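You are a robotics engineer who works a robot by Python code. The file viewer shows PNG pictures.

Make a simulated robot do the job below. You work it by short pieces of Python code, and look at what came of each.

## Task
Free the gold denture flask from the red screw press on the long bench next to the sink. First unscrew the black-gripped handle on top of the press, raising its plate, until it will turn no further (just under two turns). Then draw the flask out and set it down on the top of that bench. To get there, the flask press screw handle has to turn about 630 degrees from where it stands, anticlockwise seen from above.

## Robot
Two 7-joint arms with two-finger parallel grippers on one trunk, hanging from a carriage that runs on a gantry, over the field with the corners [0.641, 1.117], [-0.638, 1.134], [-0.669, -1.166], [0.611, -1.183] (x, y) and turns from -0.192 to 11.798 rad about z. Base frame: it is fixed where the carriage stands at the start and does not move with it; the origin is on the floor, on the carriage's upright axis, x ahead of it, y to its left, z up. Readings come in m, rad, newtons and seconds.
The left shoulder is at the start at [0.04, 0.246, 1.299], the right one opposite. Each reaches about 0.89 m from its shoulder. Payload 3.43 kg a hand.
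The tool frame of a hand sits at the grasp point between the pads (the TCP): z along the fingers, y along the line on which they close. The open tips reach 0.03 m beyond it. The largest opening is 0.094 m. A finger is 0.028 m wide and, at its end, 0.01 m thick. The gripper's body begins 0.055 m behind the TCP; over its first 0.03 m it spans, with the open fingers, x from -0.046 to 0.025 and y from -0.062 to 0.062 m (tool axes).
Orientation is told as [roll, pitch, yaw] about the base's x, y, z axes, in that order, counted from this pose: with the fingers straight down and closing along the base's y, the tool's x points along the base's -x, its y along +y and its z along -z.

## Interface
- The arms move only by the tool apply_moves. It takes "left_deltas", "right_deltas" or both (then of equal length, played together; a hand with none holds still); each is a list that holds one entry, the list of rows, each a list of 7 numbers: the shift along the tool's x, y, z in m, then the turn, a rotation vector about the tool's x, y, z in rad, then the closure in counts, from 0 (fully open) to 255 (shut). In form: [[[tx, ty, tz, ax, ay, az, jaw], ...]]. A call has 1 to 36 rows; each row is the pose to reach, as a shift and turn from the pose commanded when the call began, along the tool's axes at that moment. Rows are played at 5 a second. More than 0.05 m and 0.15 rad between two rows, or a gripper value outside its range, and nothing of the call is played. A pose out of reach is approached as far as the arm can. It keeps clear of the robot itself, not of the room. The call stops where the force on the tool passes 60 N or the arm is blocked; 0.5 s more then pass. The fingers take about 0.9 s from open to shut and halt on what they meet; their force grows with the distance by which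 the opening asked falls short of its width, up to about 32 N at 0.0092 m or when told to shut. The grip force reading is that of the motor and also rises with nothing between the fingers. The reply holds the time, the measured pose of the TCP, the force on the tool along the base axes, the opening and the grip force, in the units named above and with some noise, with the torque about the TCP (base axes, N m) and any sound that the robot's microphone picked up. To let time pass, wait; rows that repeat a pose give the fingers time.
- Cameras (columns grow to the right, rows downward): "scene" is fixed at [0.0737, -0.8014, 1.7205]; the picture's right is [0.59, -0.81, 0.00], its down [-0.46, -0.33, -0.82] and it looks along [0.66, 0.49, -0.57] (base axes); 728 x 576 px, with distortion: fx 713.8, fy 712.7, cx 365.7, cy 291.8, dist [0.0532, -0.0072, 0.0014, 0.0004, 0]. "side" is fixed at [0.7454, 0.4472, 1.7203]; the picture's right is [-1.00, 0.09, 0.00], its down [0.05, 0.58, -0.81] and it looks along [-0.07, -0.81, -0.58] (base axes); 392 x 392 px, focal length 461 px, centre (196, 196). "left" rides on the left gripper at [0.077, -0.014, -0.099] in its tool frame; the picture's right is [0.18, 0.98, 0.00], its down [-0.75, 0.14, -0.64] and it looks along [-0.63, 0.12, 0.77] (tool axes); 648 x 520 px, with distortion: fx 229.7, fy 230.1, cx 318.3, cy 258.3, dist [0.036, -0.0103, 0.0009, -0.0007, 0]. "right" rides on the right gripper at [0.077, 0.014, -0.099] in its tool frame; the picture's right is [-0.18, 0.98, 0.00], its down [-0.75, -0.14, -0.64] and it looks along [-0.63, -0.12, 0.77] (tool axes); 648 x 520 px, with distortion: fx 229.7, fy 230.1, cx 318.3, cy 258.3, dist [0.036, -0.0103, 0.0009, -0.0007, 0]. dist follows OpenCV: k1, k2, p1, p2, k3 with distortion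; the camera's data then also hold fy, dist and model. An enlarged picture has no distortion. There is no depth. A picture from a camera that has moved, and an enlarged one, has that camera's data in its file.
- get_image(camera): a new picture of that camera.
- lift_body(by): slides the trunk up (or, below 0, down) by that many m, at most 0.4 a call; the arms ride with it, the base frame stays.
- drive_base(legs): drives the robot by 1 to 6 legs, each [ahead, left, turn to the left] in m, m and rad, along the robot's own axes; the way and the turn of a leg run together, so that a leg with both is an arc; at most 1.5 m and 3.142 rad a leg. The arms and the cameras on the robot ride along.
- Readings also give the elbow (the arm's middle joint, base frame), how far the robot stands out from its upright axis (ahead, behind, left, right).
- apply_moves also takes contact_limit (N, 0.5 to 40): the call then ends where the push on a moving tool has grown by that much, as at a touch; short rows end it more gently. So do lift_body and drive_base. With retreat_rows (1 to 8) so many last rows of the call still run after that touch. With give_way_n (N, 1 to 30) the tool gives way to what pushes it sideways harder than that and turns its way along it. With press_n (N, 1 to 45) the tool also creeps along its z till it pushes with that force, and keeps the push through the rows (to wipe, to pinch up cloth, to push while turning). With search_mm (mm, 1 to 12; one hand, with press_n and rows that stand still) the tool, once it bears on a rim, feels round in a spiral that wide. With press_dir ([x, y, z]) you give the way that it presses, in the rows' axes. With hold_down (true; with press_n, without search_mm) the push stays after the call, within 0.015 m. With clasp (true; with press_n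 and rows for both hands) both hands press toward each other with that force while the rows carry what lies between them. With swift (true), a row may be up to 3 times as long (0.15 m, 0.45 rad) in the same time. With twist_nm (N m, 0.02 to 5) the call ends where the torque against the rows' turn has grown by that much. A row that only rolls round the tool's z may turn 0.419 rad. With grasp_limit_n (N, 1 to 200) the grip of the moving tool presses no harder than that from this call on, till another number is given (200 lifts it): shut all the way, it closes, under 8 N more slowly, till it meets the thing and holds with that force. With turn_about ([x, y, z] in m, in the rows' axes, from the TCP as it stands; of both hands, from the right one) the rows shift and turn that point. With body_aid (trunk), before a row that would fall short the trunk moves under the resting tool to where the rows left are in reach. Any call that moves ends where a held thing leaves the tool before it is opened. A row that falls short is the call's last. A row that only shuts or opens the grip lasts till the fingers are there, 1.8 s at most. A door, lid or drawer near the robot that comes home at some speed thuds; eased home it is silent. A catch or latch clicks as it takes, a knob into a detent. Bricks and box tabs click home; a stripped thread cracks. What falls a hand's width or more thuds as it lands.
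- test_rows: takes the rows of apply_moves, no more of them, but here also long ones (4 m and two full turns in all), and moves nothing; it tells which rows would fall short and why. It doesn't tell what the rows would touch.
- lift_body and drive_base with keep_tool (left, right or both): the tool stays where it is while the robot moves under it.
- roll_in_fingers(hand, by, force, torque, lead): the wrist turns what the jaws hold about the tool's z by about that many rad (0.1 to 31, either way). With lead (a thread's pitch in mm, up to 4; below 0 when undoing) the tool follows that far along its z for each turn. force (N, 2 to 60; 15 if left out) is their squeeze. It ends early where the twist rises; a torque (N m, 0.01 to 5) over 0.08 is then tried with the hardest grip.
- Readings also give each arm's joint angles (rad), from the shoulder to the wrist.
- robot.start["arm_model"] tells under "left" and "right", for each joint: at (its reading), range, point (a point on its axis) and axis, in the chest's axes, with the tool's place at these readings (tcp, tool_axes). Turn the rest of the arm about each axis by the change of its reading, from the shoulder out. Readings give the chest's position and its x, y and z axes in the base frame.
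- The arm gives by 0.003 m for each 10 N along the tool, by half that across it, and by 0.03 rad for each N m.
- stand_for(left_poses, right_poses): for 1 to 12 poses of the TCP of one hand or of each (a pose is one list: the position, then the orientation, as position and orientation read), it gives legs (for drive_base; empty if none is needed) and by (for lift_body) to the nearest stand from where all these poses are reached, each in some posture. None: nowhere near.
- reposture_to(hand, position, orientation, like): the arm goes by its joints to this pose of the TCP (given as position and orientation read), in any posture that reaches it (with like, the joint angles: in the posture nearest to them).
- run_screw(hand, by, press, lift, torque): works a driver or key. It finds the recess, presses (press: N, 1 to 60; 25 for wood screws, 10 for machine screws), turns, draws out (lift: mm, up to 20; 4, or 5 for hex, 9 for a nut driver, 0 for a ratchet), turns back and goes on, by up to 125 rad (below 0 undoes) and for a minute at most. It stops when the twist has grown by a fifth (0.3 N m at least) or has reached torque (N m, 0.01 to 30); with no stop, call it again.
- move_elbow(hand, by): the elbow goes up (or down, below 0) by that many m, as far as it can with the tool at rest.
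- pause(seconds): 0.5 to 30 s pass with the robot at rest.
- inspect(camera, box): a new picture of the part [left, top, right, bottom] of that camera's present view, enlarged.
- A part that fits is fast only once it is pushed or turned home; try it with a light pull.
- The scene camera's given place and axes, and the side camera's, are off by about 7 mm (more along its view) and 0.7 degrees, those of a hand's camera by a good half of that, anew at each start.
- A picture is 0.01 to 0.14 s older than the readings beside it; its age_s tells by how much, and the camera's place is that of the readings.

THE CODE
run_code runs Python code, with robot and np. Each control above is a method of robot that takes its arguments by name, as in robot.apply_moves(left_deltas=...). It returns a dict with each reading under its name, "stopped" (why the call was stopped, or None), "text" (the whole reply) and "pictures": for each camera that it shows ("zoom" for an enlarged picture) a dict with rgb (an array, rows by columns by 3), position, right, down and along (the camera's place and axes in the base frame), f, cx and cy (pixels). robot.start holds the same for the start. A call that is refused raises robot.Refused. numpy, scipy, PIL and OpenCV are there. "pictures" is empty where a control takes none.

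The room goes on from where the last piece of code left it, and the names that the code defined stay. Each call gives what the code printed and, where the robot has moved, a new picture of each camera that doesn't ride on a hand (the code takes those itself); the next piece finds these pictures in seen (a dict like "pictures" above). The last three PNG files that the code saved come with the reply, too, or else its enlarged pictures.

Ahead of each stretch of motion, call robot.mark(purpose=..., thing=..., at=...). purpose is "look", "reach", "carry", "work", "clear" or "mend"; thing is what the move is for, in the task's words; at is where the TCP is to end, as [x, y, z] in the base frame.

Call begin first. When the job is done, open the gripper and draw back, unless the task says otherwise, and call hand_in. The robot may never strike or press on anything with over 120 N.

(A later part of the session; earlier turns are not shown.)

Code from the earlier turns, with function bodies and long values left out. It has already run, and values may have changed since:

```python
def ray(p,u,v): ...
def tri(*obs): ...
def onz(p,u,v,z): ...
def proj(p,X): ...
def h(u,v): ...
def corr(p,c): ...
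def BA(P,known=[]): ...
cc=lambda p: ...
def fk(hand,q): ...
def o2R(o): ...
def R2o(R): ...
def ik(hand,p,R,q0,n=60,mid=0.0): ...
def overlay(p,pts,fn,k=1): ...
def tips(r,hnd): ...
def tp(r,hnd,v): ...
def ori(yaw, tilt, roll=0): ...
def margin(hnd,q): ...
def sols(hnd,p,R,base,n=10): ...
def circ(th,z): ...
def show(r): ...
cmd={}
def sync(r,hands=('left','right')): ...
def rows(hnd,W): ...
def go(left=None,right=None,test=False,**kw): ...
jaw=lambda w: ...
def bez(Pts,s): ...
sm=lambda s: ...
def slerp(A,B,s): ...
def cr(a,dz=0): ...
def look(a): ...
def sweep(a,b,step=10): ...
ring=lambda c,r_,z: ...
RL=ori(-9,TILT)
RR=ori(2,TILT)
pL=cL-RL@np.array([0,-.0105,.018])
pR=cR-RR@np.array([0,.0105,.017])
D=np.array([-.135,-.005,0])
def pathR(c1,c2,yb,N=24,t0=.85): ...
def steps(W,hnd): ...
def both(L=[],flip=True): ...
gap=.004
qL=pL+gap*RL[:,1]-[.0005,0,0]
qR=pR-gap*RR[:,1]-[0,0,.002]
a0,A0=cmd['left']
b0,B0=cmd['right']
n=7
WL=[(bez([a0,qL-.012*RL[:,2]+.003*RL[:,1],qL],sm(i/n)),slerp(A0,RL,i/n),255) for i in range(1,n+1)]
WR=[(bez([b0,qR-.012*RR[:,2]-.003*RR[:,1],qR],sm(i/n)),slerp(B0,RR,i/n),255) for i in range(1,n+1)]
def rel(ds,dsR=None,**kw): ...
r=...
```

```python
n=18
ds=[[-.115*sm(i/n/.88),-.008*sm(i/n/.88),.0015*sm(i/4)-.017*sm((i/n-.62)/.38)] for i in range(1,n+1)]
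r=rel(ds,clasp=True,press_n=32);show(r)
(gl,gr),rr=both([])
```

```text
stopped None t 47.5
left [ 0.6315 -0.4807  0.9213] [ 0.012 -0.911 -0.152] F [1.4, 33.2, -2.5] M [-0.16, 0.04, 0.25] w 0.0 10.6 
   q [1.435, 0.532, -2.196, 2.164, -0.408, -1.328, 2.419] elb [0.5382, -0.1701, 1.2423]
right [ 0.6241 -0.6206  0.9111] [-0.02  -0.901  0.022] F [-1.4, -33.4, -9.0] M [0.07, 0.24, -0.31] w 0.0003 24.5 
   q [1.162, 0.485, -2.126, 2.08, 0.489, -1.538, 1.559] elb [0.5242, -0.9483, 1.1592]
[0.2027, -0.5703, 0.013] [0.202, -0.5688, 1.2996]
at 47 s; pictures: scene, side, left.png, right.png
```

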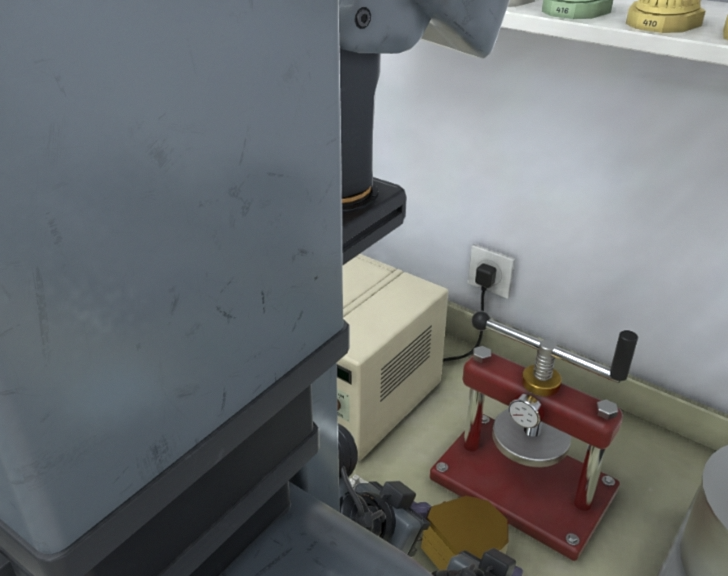

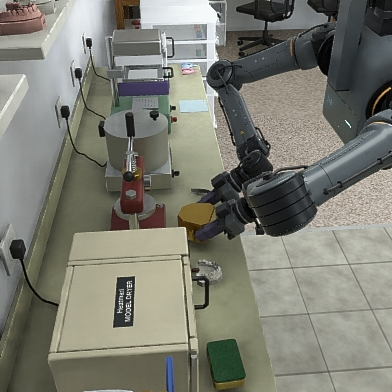

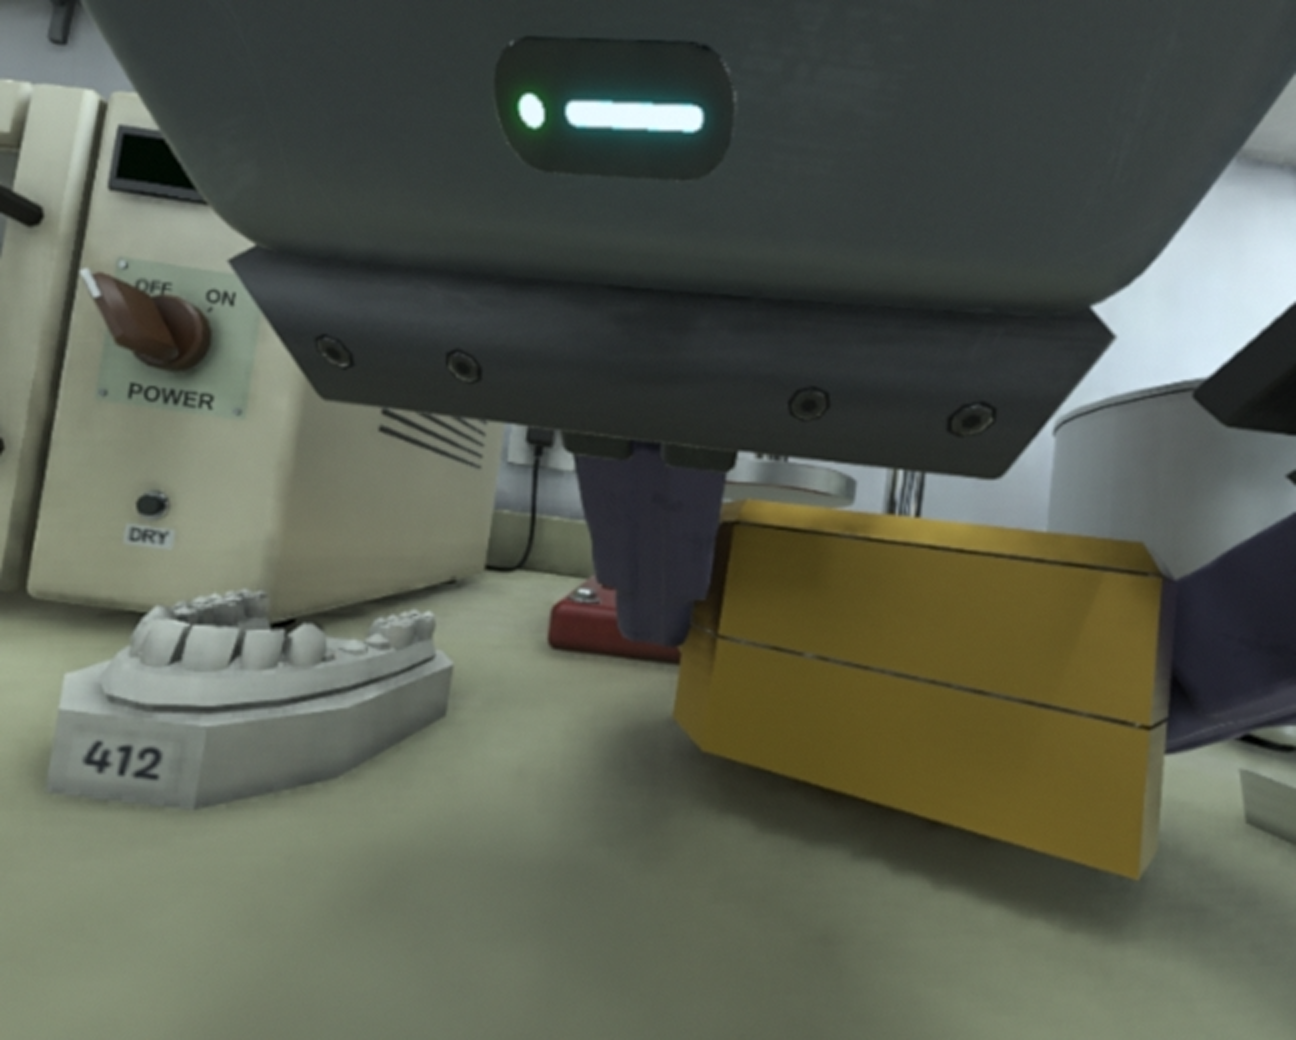

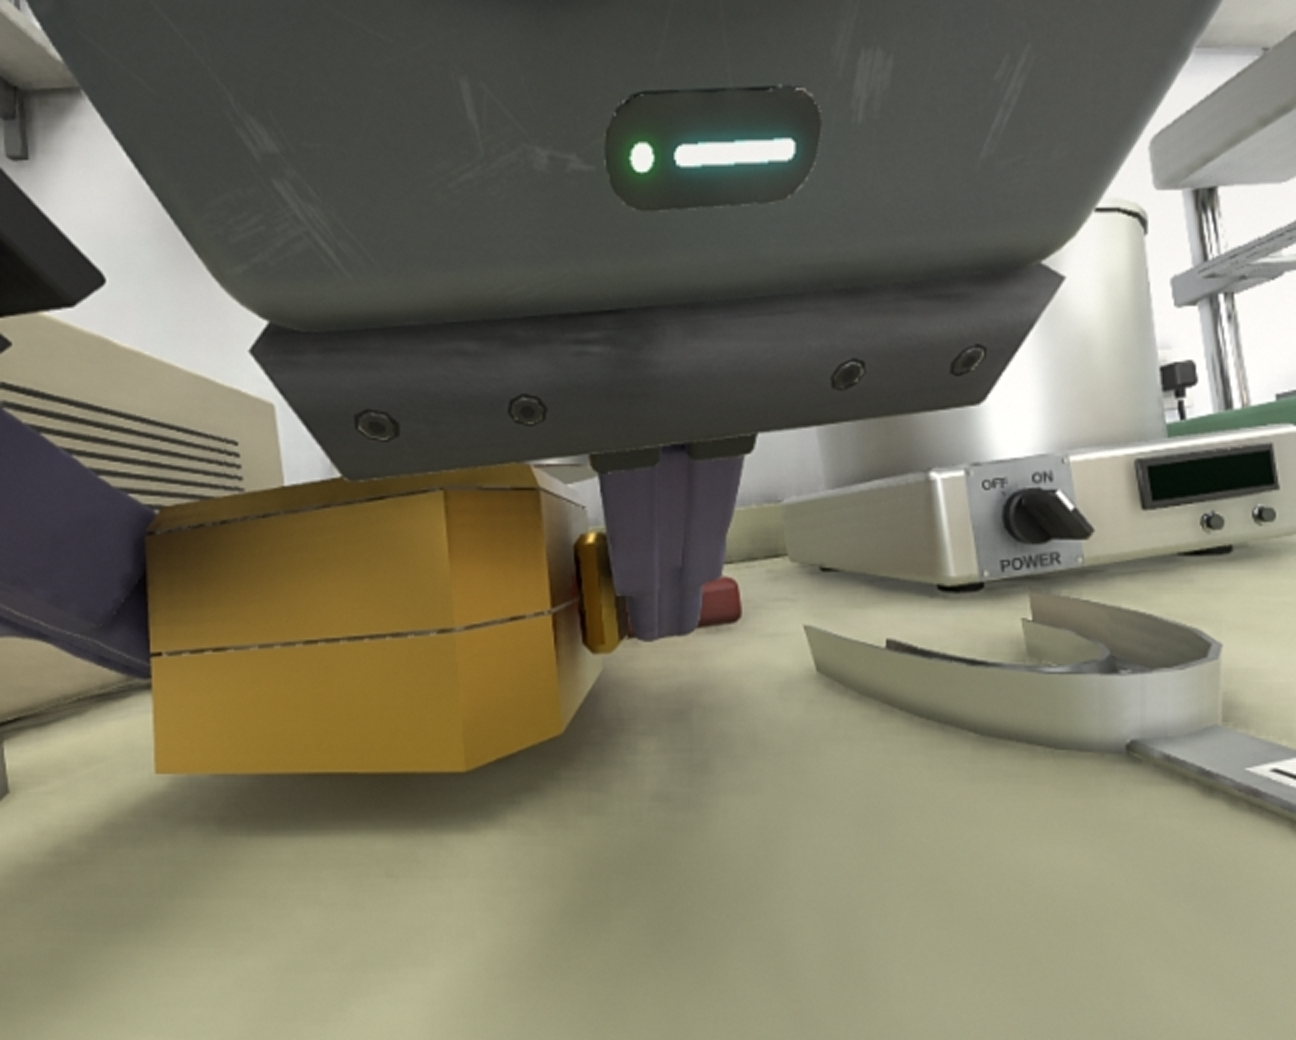

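```python
r=rel([[0,0,-d] for d in(.0015,.0035,.0055,.0075,.009,.0105)],clasp=True,press_n=30);show(r)
for k in range(3):
    if r['left_force'][2]+r['right_force'][2]>-2: break
    r=rel([[0,0,-.00125],[0,0,-.0025]],clasp=True,press_n=30);show(r)
(gl,gr),rr=both([])
```

```text
stopped None t 49.0
left [ 0.6307 -0.4799  0.9113] [ 0.011 -0.912 -0.151] F [0.6, 31.1, -0.5] M [-0.22, -0.05, 0.18] w 0.0 10.4 
   q [1.477, 0.482, -2.285, 2.143, -0.344, -1.321, 2.447] elb [0.5488, -0.1835, 1.2476]
right [ 0.6243 -0.6209  0.9038] [-0.016 -0.909  0.022] F [-2.3, -31.7, -4.8] M [0.07, 0.04, -0.34] w 0.0003 24.9 
   q [1.175, 0.466, -2.166, 2.058, 0.496, -1.524, 1.592] elb [0.5268, -0.9409, 1.1619]
[0.2027, -0.5703, 0.013] [0.2022, -0.5688, 1.2997]
stopped None t 49.8
left [ 0.6313 -0.4788  0.9092] [ 0.008 -0.915 -0.152] F [0.6, 30.1, 0.0] M [-0.22, -0.09, 0.12] w 0.0 10.5 
   q [1.487, 0.468, -2.309, 2.138, -0.325, -1.321, 2.454] elb [0.5497, -0.1842, 1.2519]
right [ 0.6256 -0.6206  0.9017] [-0.014 -0.912  0.021] F [-1.8, -30.2, -2.9] M [0.05, -0.14, -0.35] w 0.0003 24.7 
   q [1.182, 0.461, -2.176, 2.053, 0.497, -1.522, 1.6] elb [0.5288, -0.9388, 1.1652]
[0.2027, -0.5703, 0.013] [0.2022, -0.5688, 1.2996]
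stopped None t 50.5
left [ 0.6309 -0.4794  0.9083] [ 0.006 -0.915 -0.15 ] F [-2.4, 30.9, 3.2] M [-0.27, -0.07, 0.14] w 0.0 10.7 
   q [1.494, 0.459, -2.323, 2.138, -0.314, -1.319, 2.459] elb [0.5521, -0.1924, 1.254]
right [ 0.6253 -0.6202  0.9015] [-0.008 -0.913  0.016] F [-4.5, -29.9, 3.8] M [0.15, -0.11, -0.35] w 0.0003 24.8 
   q [1.187, 0.456, -2.187, 2.053, 0.501, -1.522, 1.609] elb [0.5295, -0.9387, 1.1671]
[0.2027, -0.5703, 0.013] [0.2022, -0.5687, 1.2998]
at 51 s; pictures: scene, side, left.png, right.png
```

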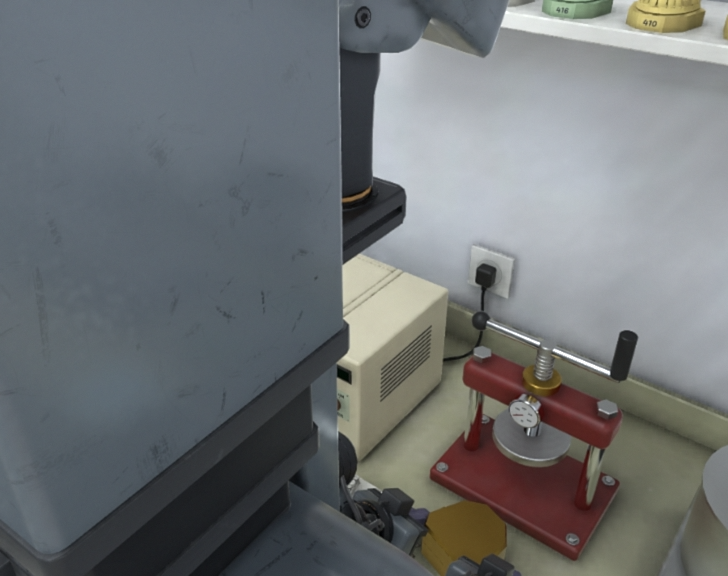

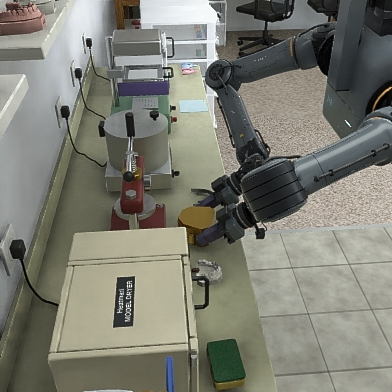

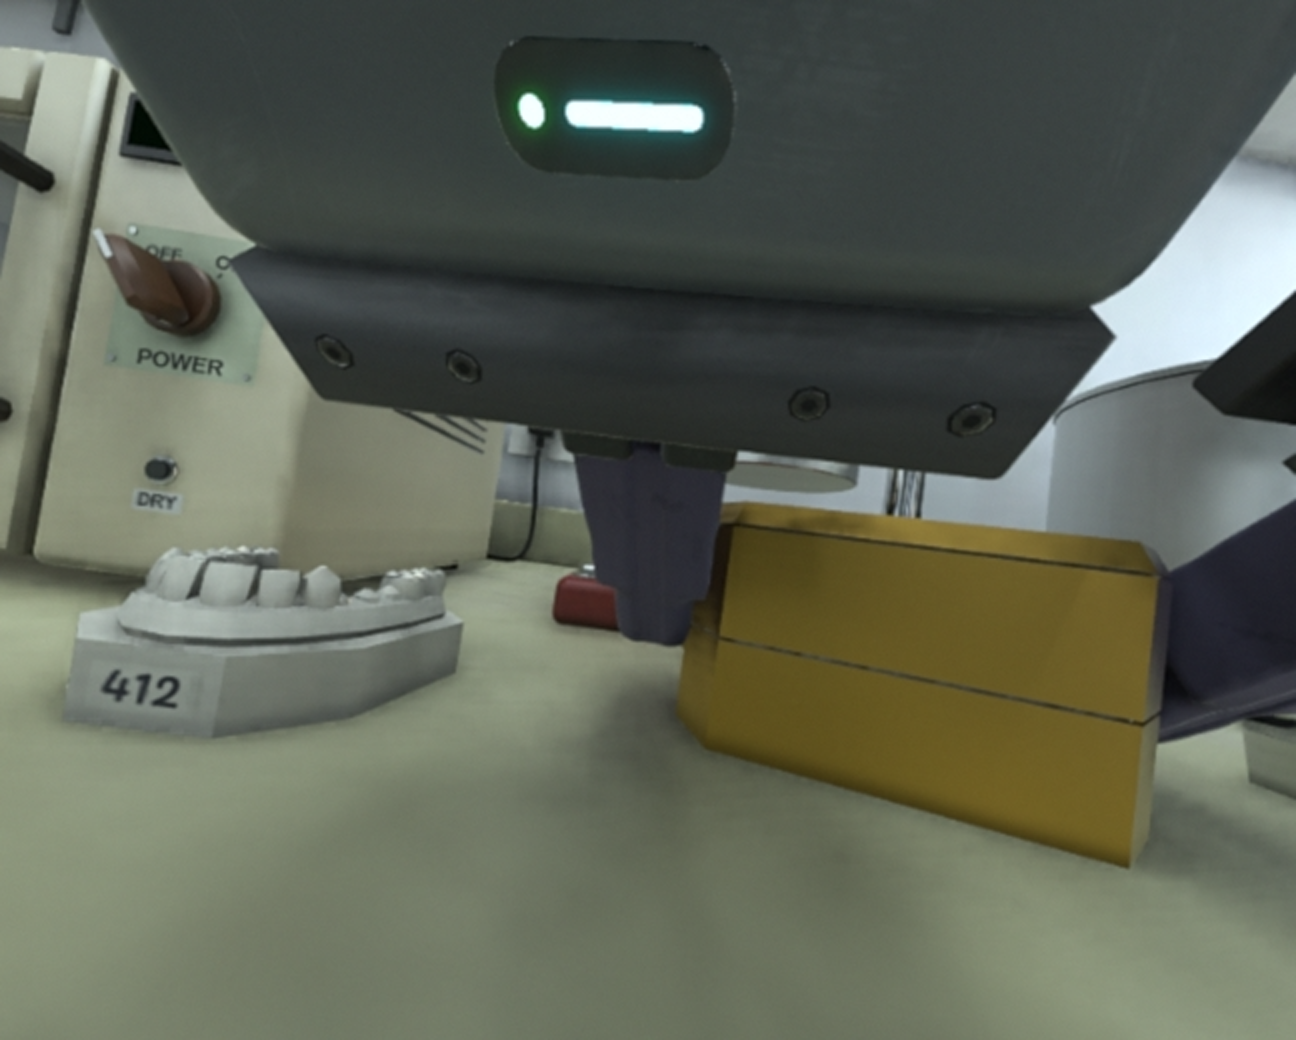

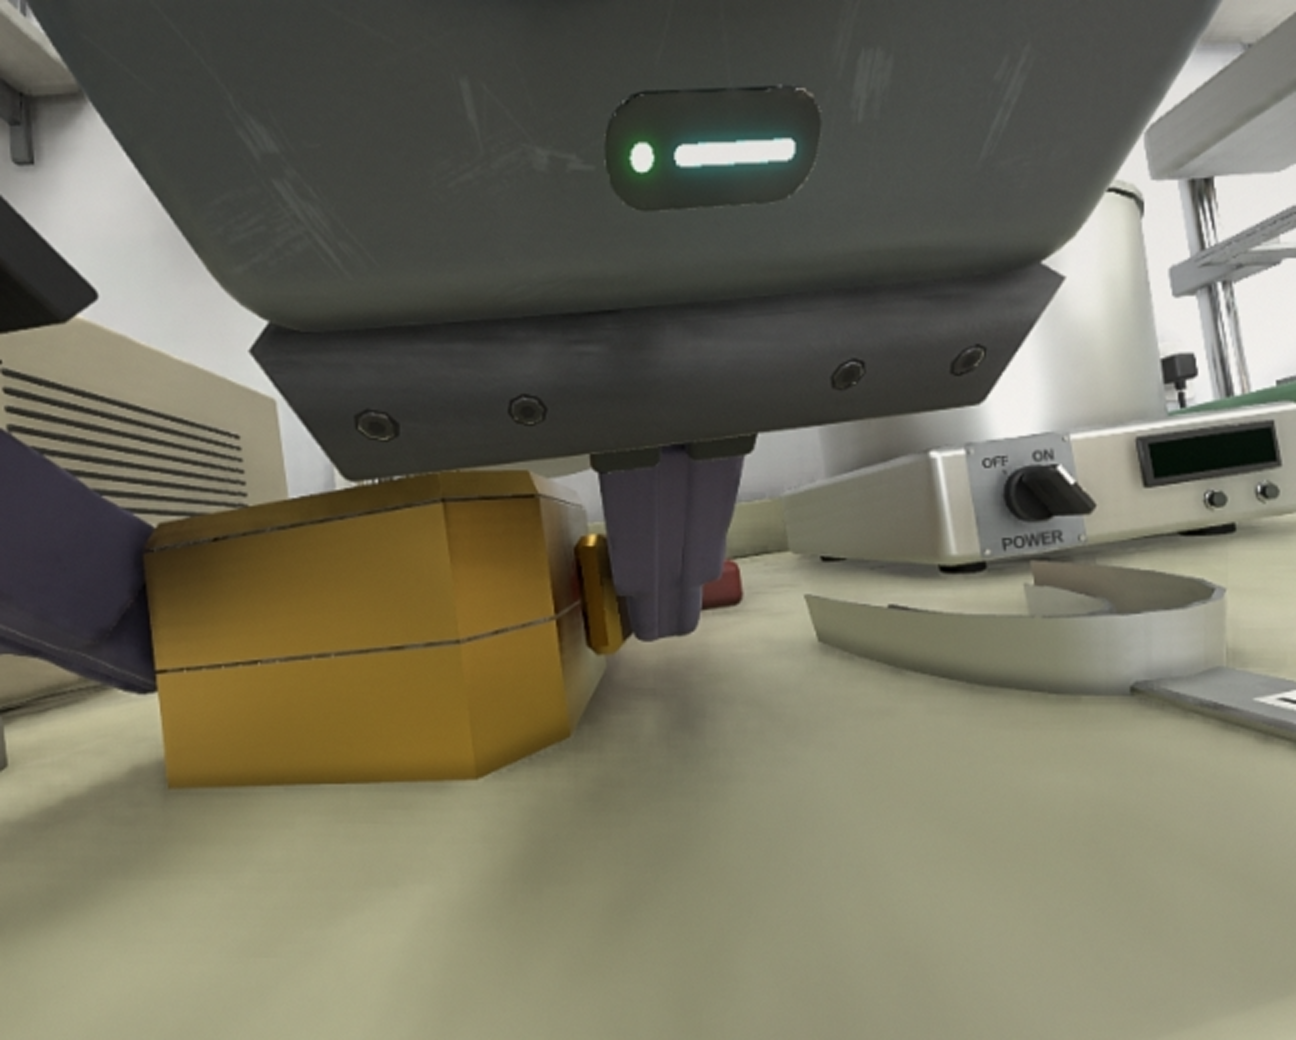

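```python
sync(r);a0,A0=cmd['left'];b0,B0=cmd['right']
def away(p,R,sg):
    W=[(p+[0,sg*y,z],R,255) for y,z in((.004,.0005),(.010,.001),(.016,.002))]
    n=12;s0=p+[0,sg*.016,.002]
    for i in range(1,n+1):
        s=sm(i/n)*.7+.3*i/n
        W.append((bez([s0,s0+[-.005,sg*.012,.02],p+[-.03,sg*.03,.09],p+[-.035,sg*.06,.15]],s),R,255*(1-sm((i-6)/5))))
    return W
WL=away(a0,A0,1);WR=away(b0,B0,-1)
t=go(left=WL,right=WR,test=True)['text'];print(t)
if t.startswith('every'):
    robot.mark(purpose='clear',thing='gold denture flask',at=list(map(float,WR[-1][0])))
    r=go(left=WL,right=WR);show(r)
    (gl,gr),rr=both([])
```

```text
left hand would fall short: row 14, 15 (row 14: joint 4, 5 at its end (1 is at the shoulder); short by 0.014 m and 0.0 rad; the last pose is in reach with the trunk moved by 0.05 m; with body_aid the robot looks for a place from which the rows are in reach)
at 51 s; pictures: scene, side
```

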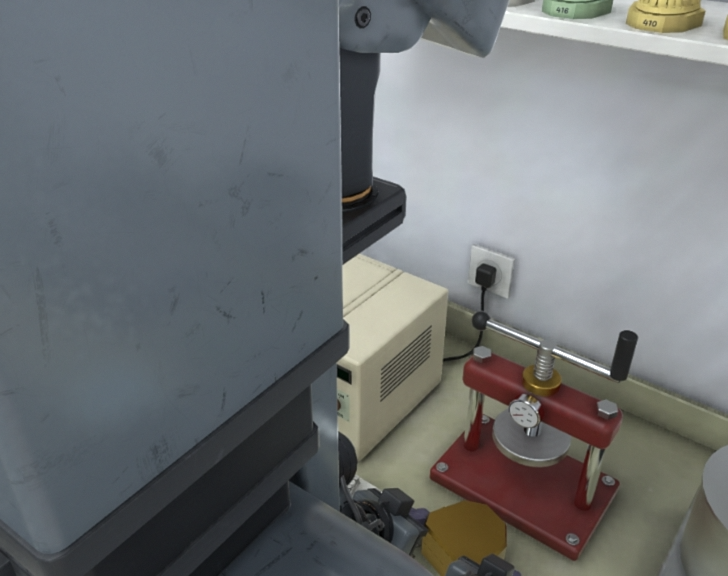

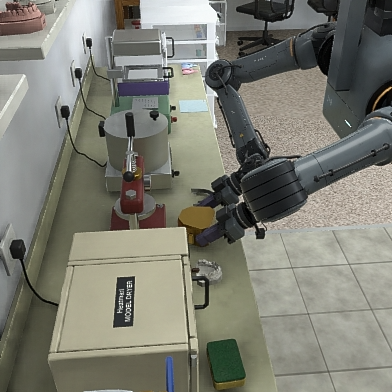

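```python
def away(p,R,sg):
    W=[(p+[0,sg*y,z],R,255) for y,z in((.004,.0005),(.010,.001),(.016,.002))]
    n=12;s0=p+[0,sg*.016,.002]
    for i in range(1,n+1):
        s=sm(i/n)*.7+.3*i/n
        W.append((bez([s0,s0+[-.004,sg*.012,.02],p+[-.015,sg*.03,.09],p+[-.015,sg*.04,.14]],s),slerp(R,ori(-sg*22,46),sm((i-3)/9)),255*(1-sm((i-6)/5))))
    return W
WL=away(a0,A0,1);WR=away(b0,B0,-1)
t=go(left=WL,right=WR,test=True)['text'];print(t)
if t.startswith('every'):
    robot.mark(purpose='clear',thing='gold denture flask',at=list(map(float,WR[-1][0])))
    r=go(left=WL,right=WR);show(r)
    (gl,gr),rr=both([])
    f=robot.inspect(camera='side',box=[90,120,270,300])['pictures']['zoom'];overlay(f,[],'f.png',2)
```

```text
every row is in reach
stopped None t 54.1
left [ 0.6168 -0.4489  1.0476] [-0.009 -0.803 -0.391] F [1.0, 0.0, 1.0] M [0.01, 0.03, -0.01] w 0.094 0.1 
   q [1.663, 0.857, -1.894, 2.468, -0.918, -0.871, 2.517] elb [0.4824, -0.085, 1.3118]
right [ 0.6105 -0.6519  1.0399] [ 0.012 -0.801  0.395] F [-0.3, 0.6, 0.5] M [-0.01, 0.01, 0.0] w 0.0939 0.1 
   q [-0.087, 0.204, -0.552, 2.459, 0.333, -1.485, -0.113] elb [0.2404, -0.8689, 0.9634]
[0.2027, -0.5704, 0.012] [0.2025, -0.569, 1.2993]
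at 54 s; pictures: scene, side, left.png, right.png, f.png
```

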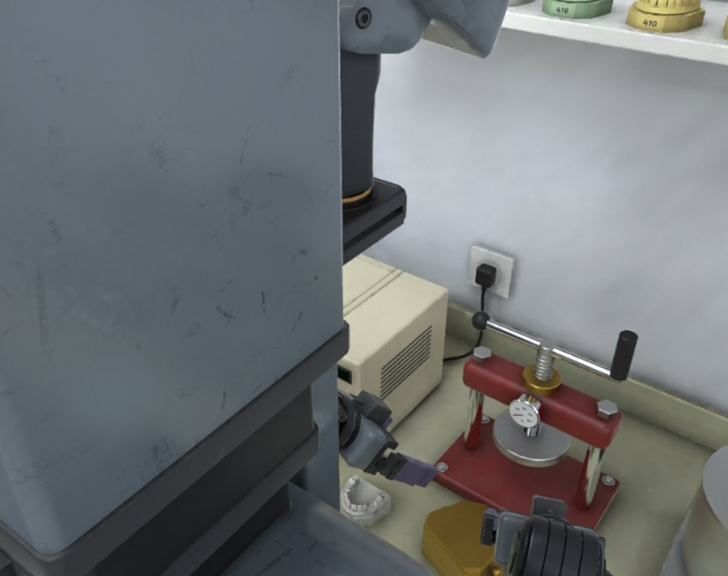

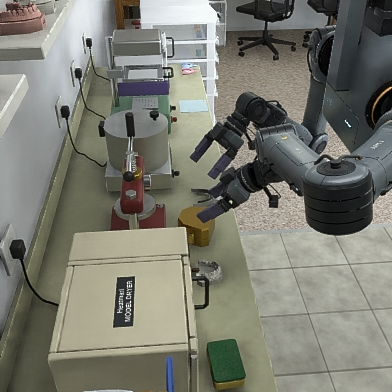

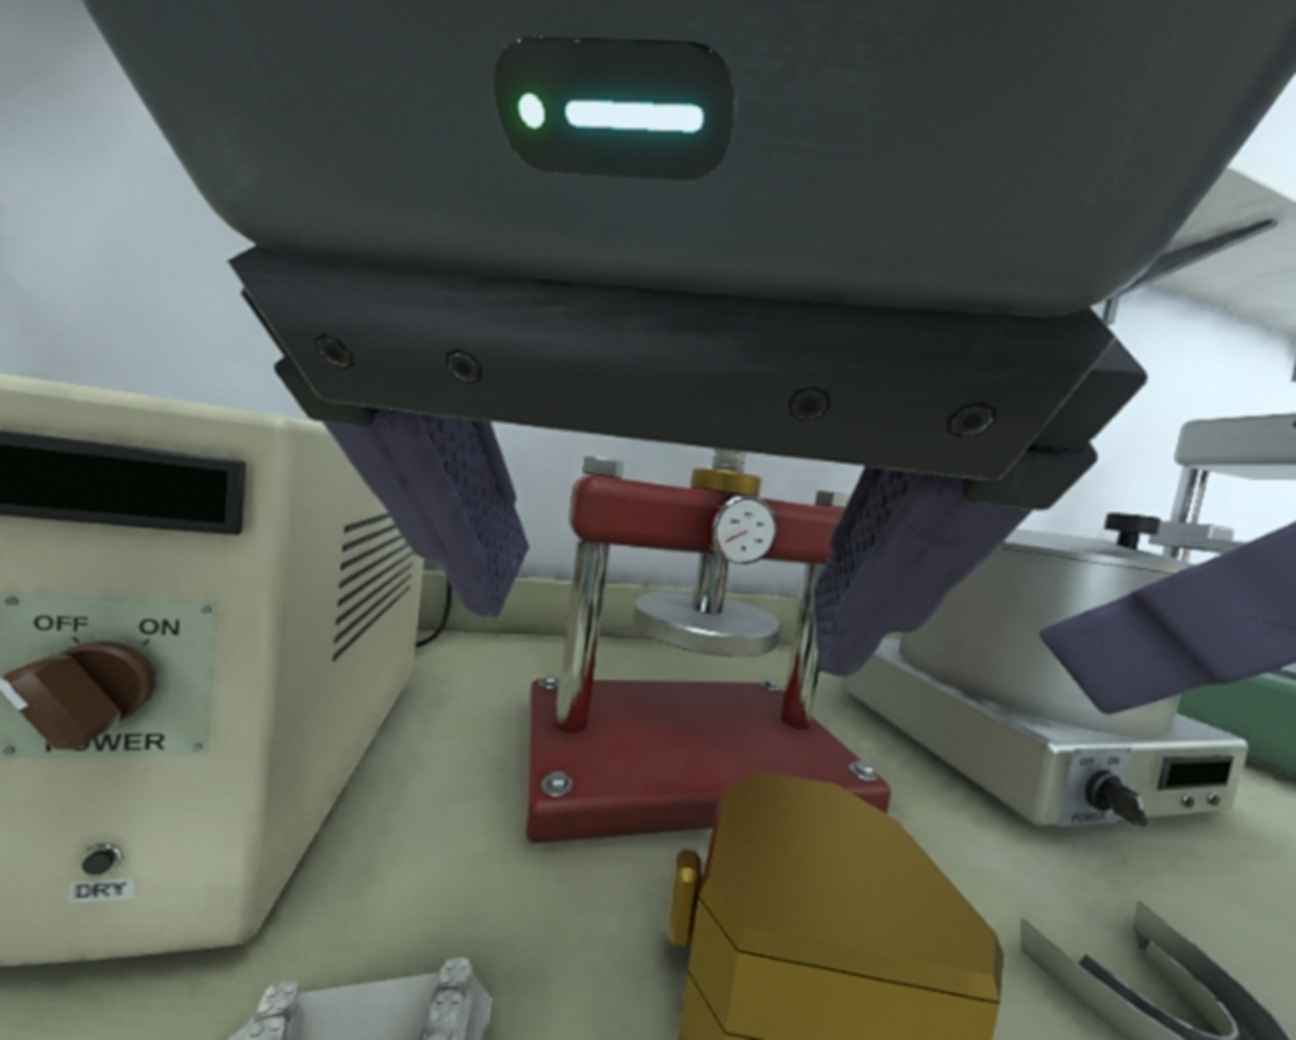

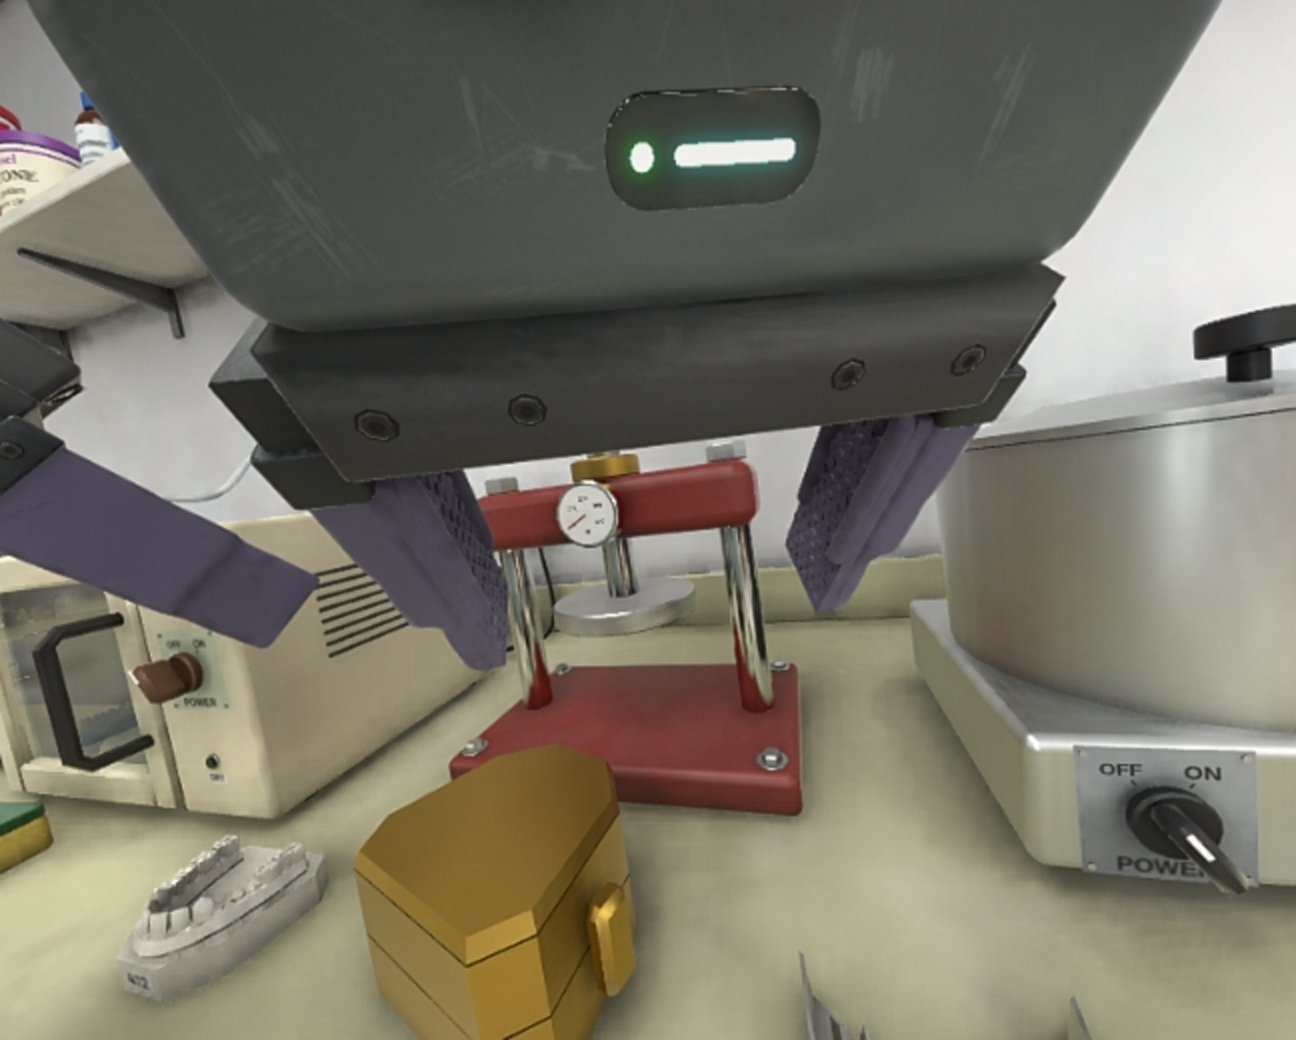

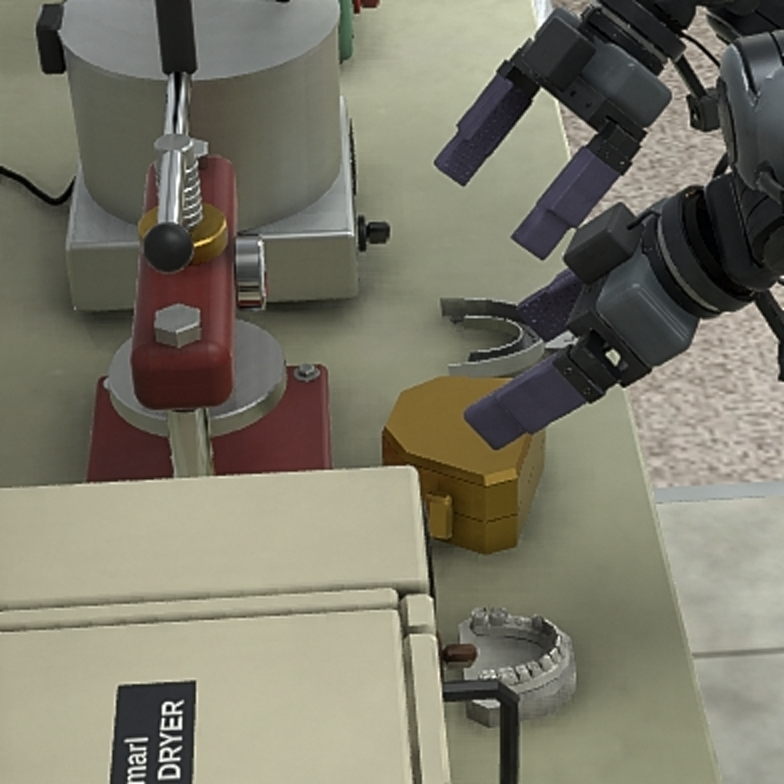

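Request:
hand_in()

```text
Handed in.
```

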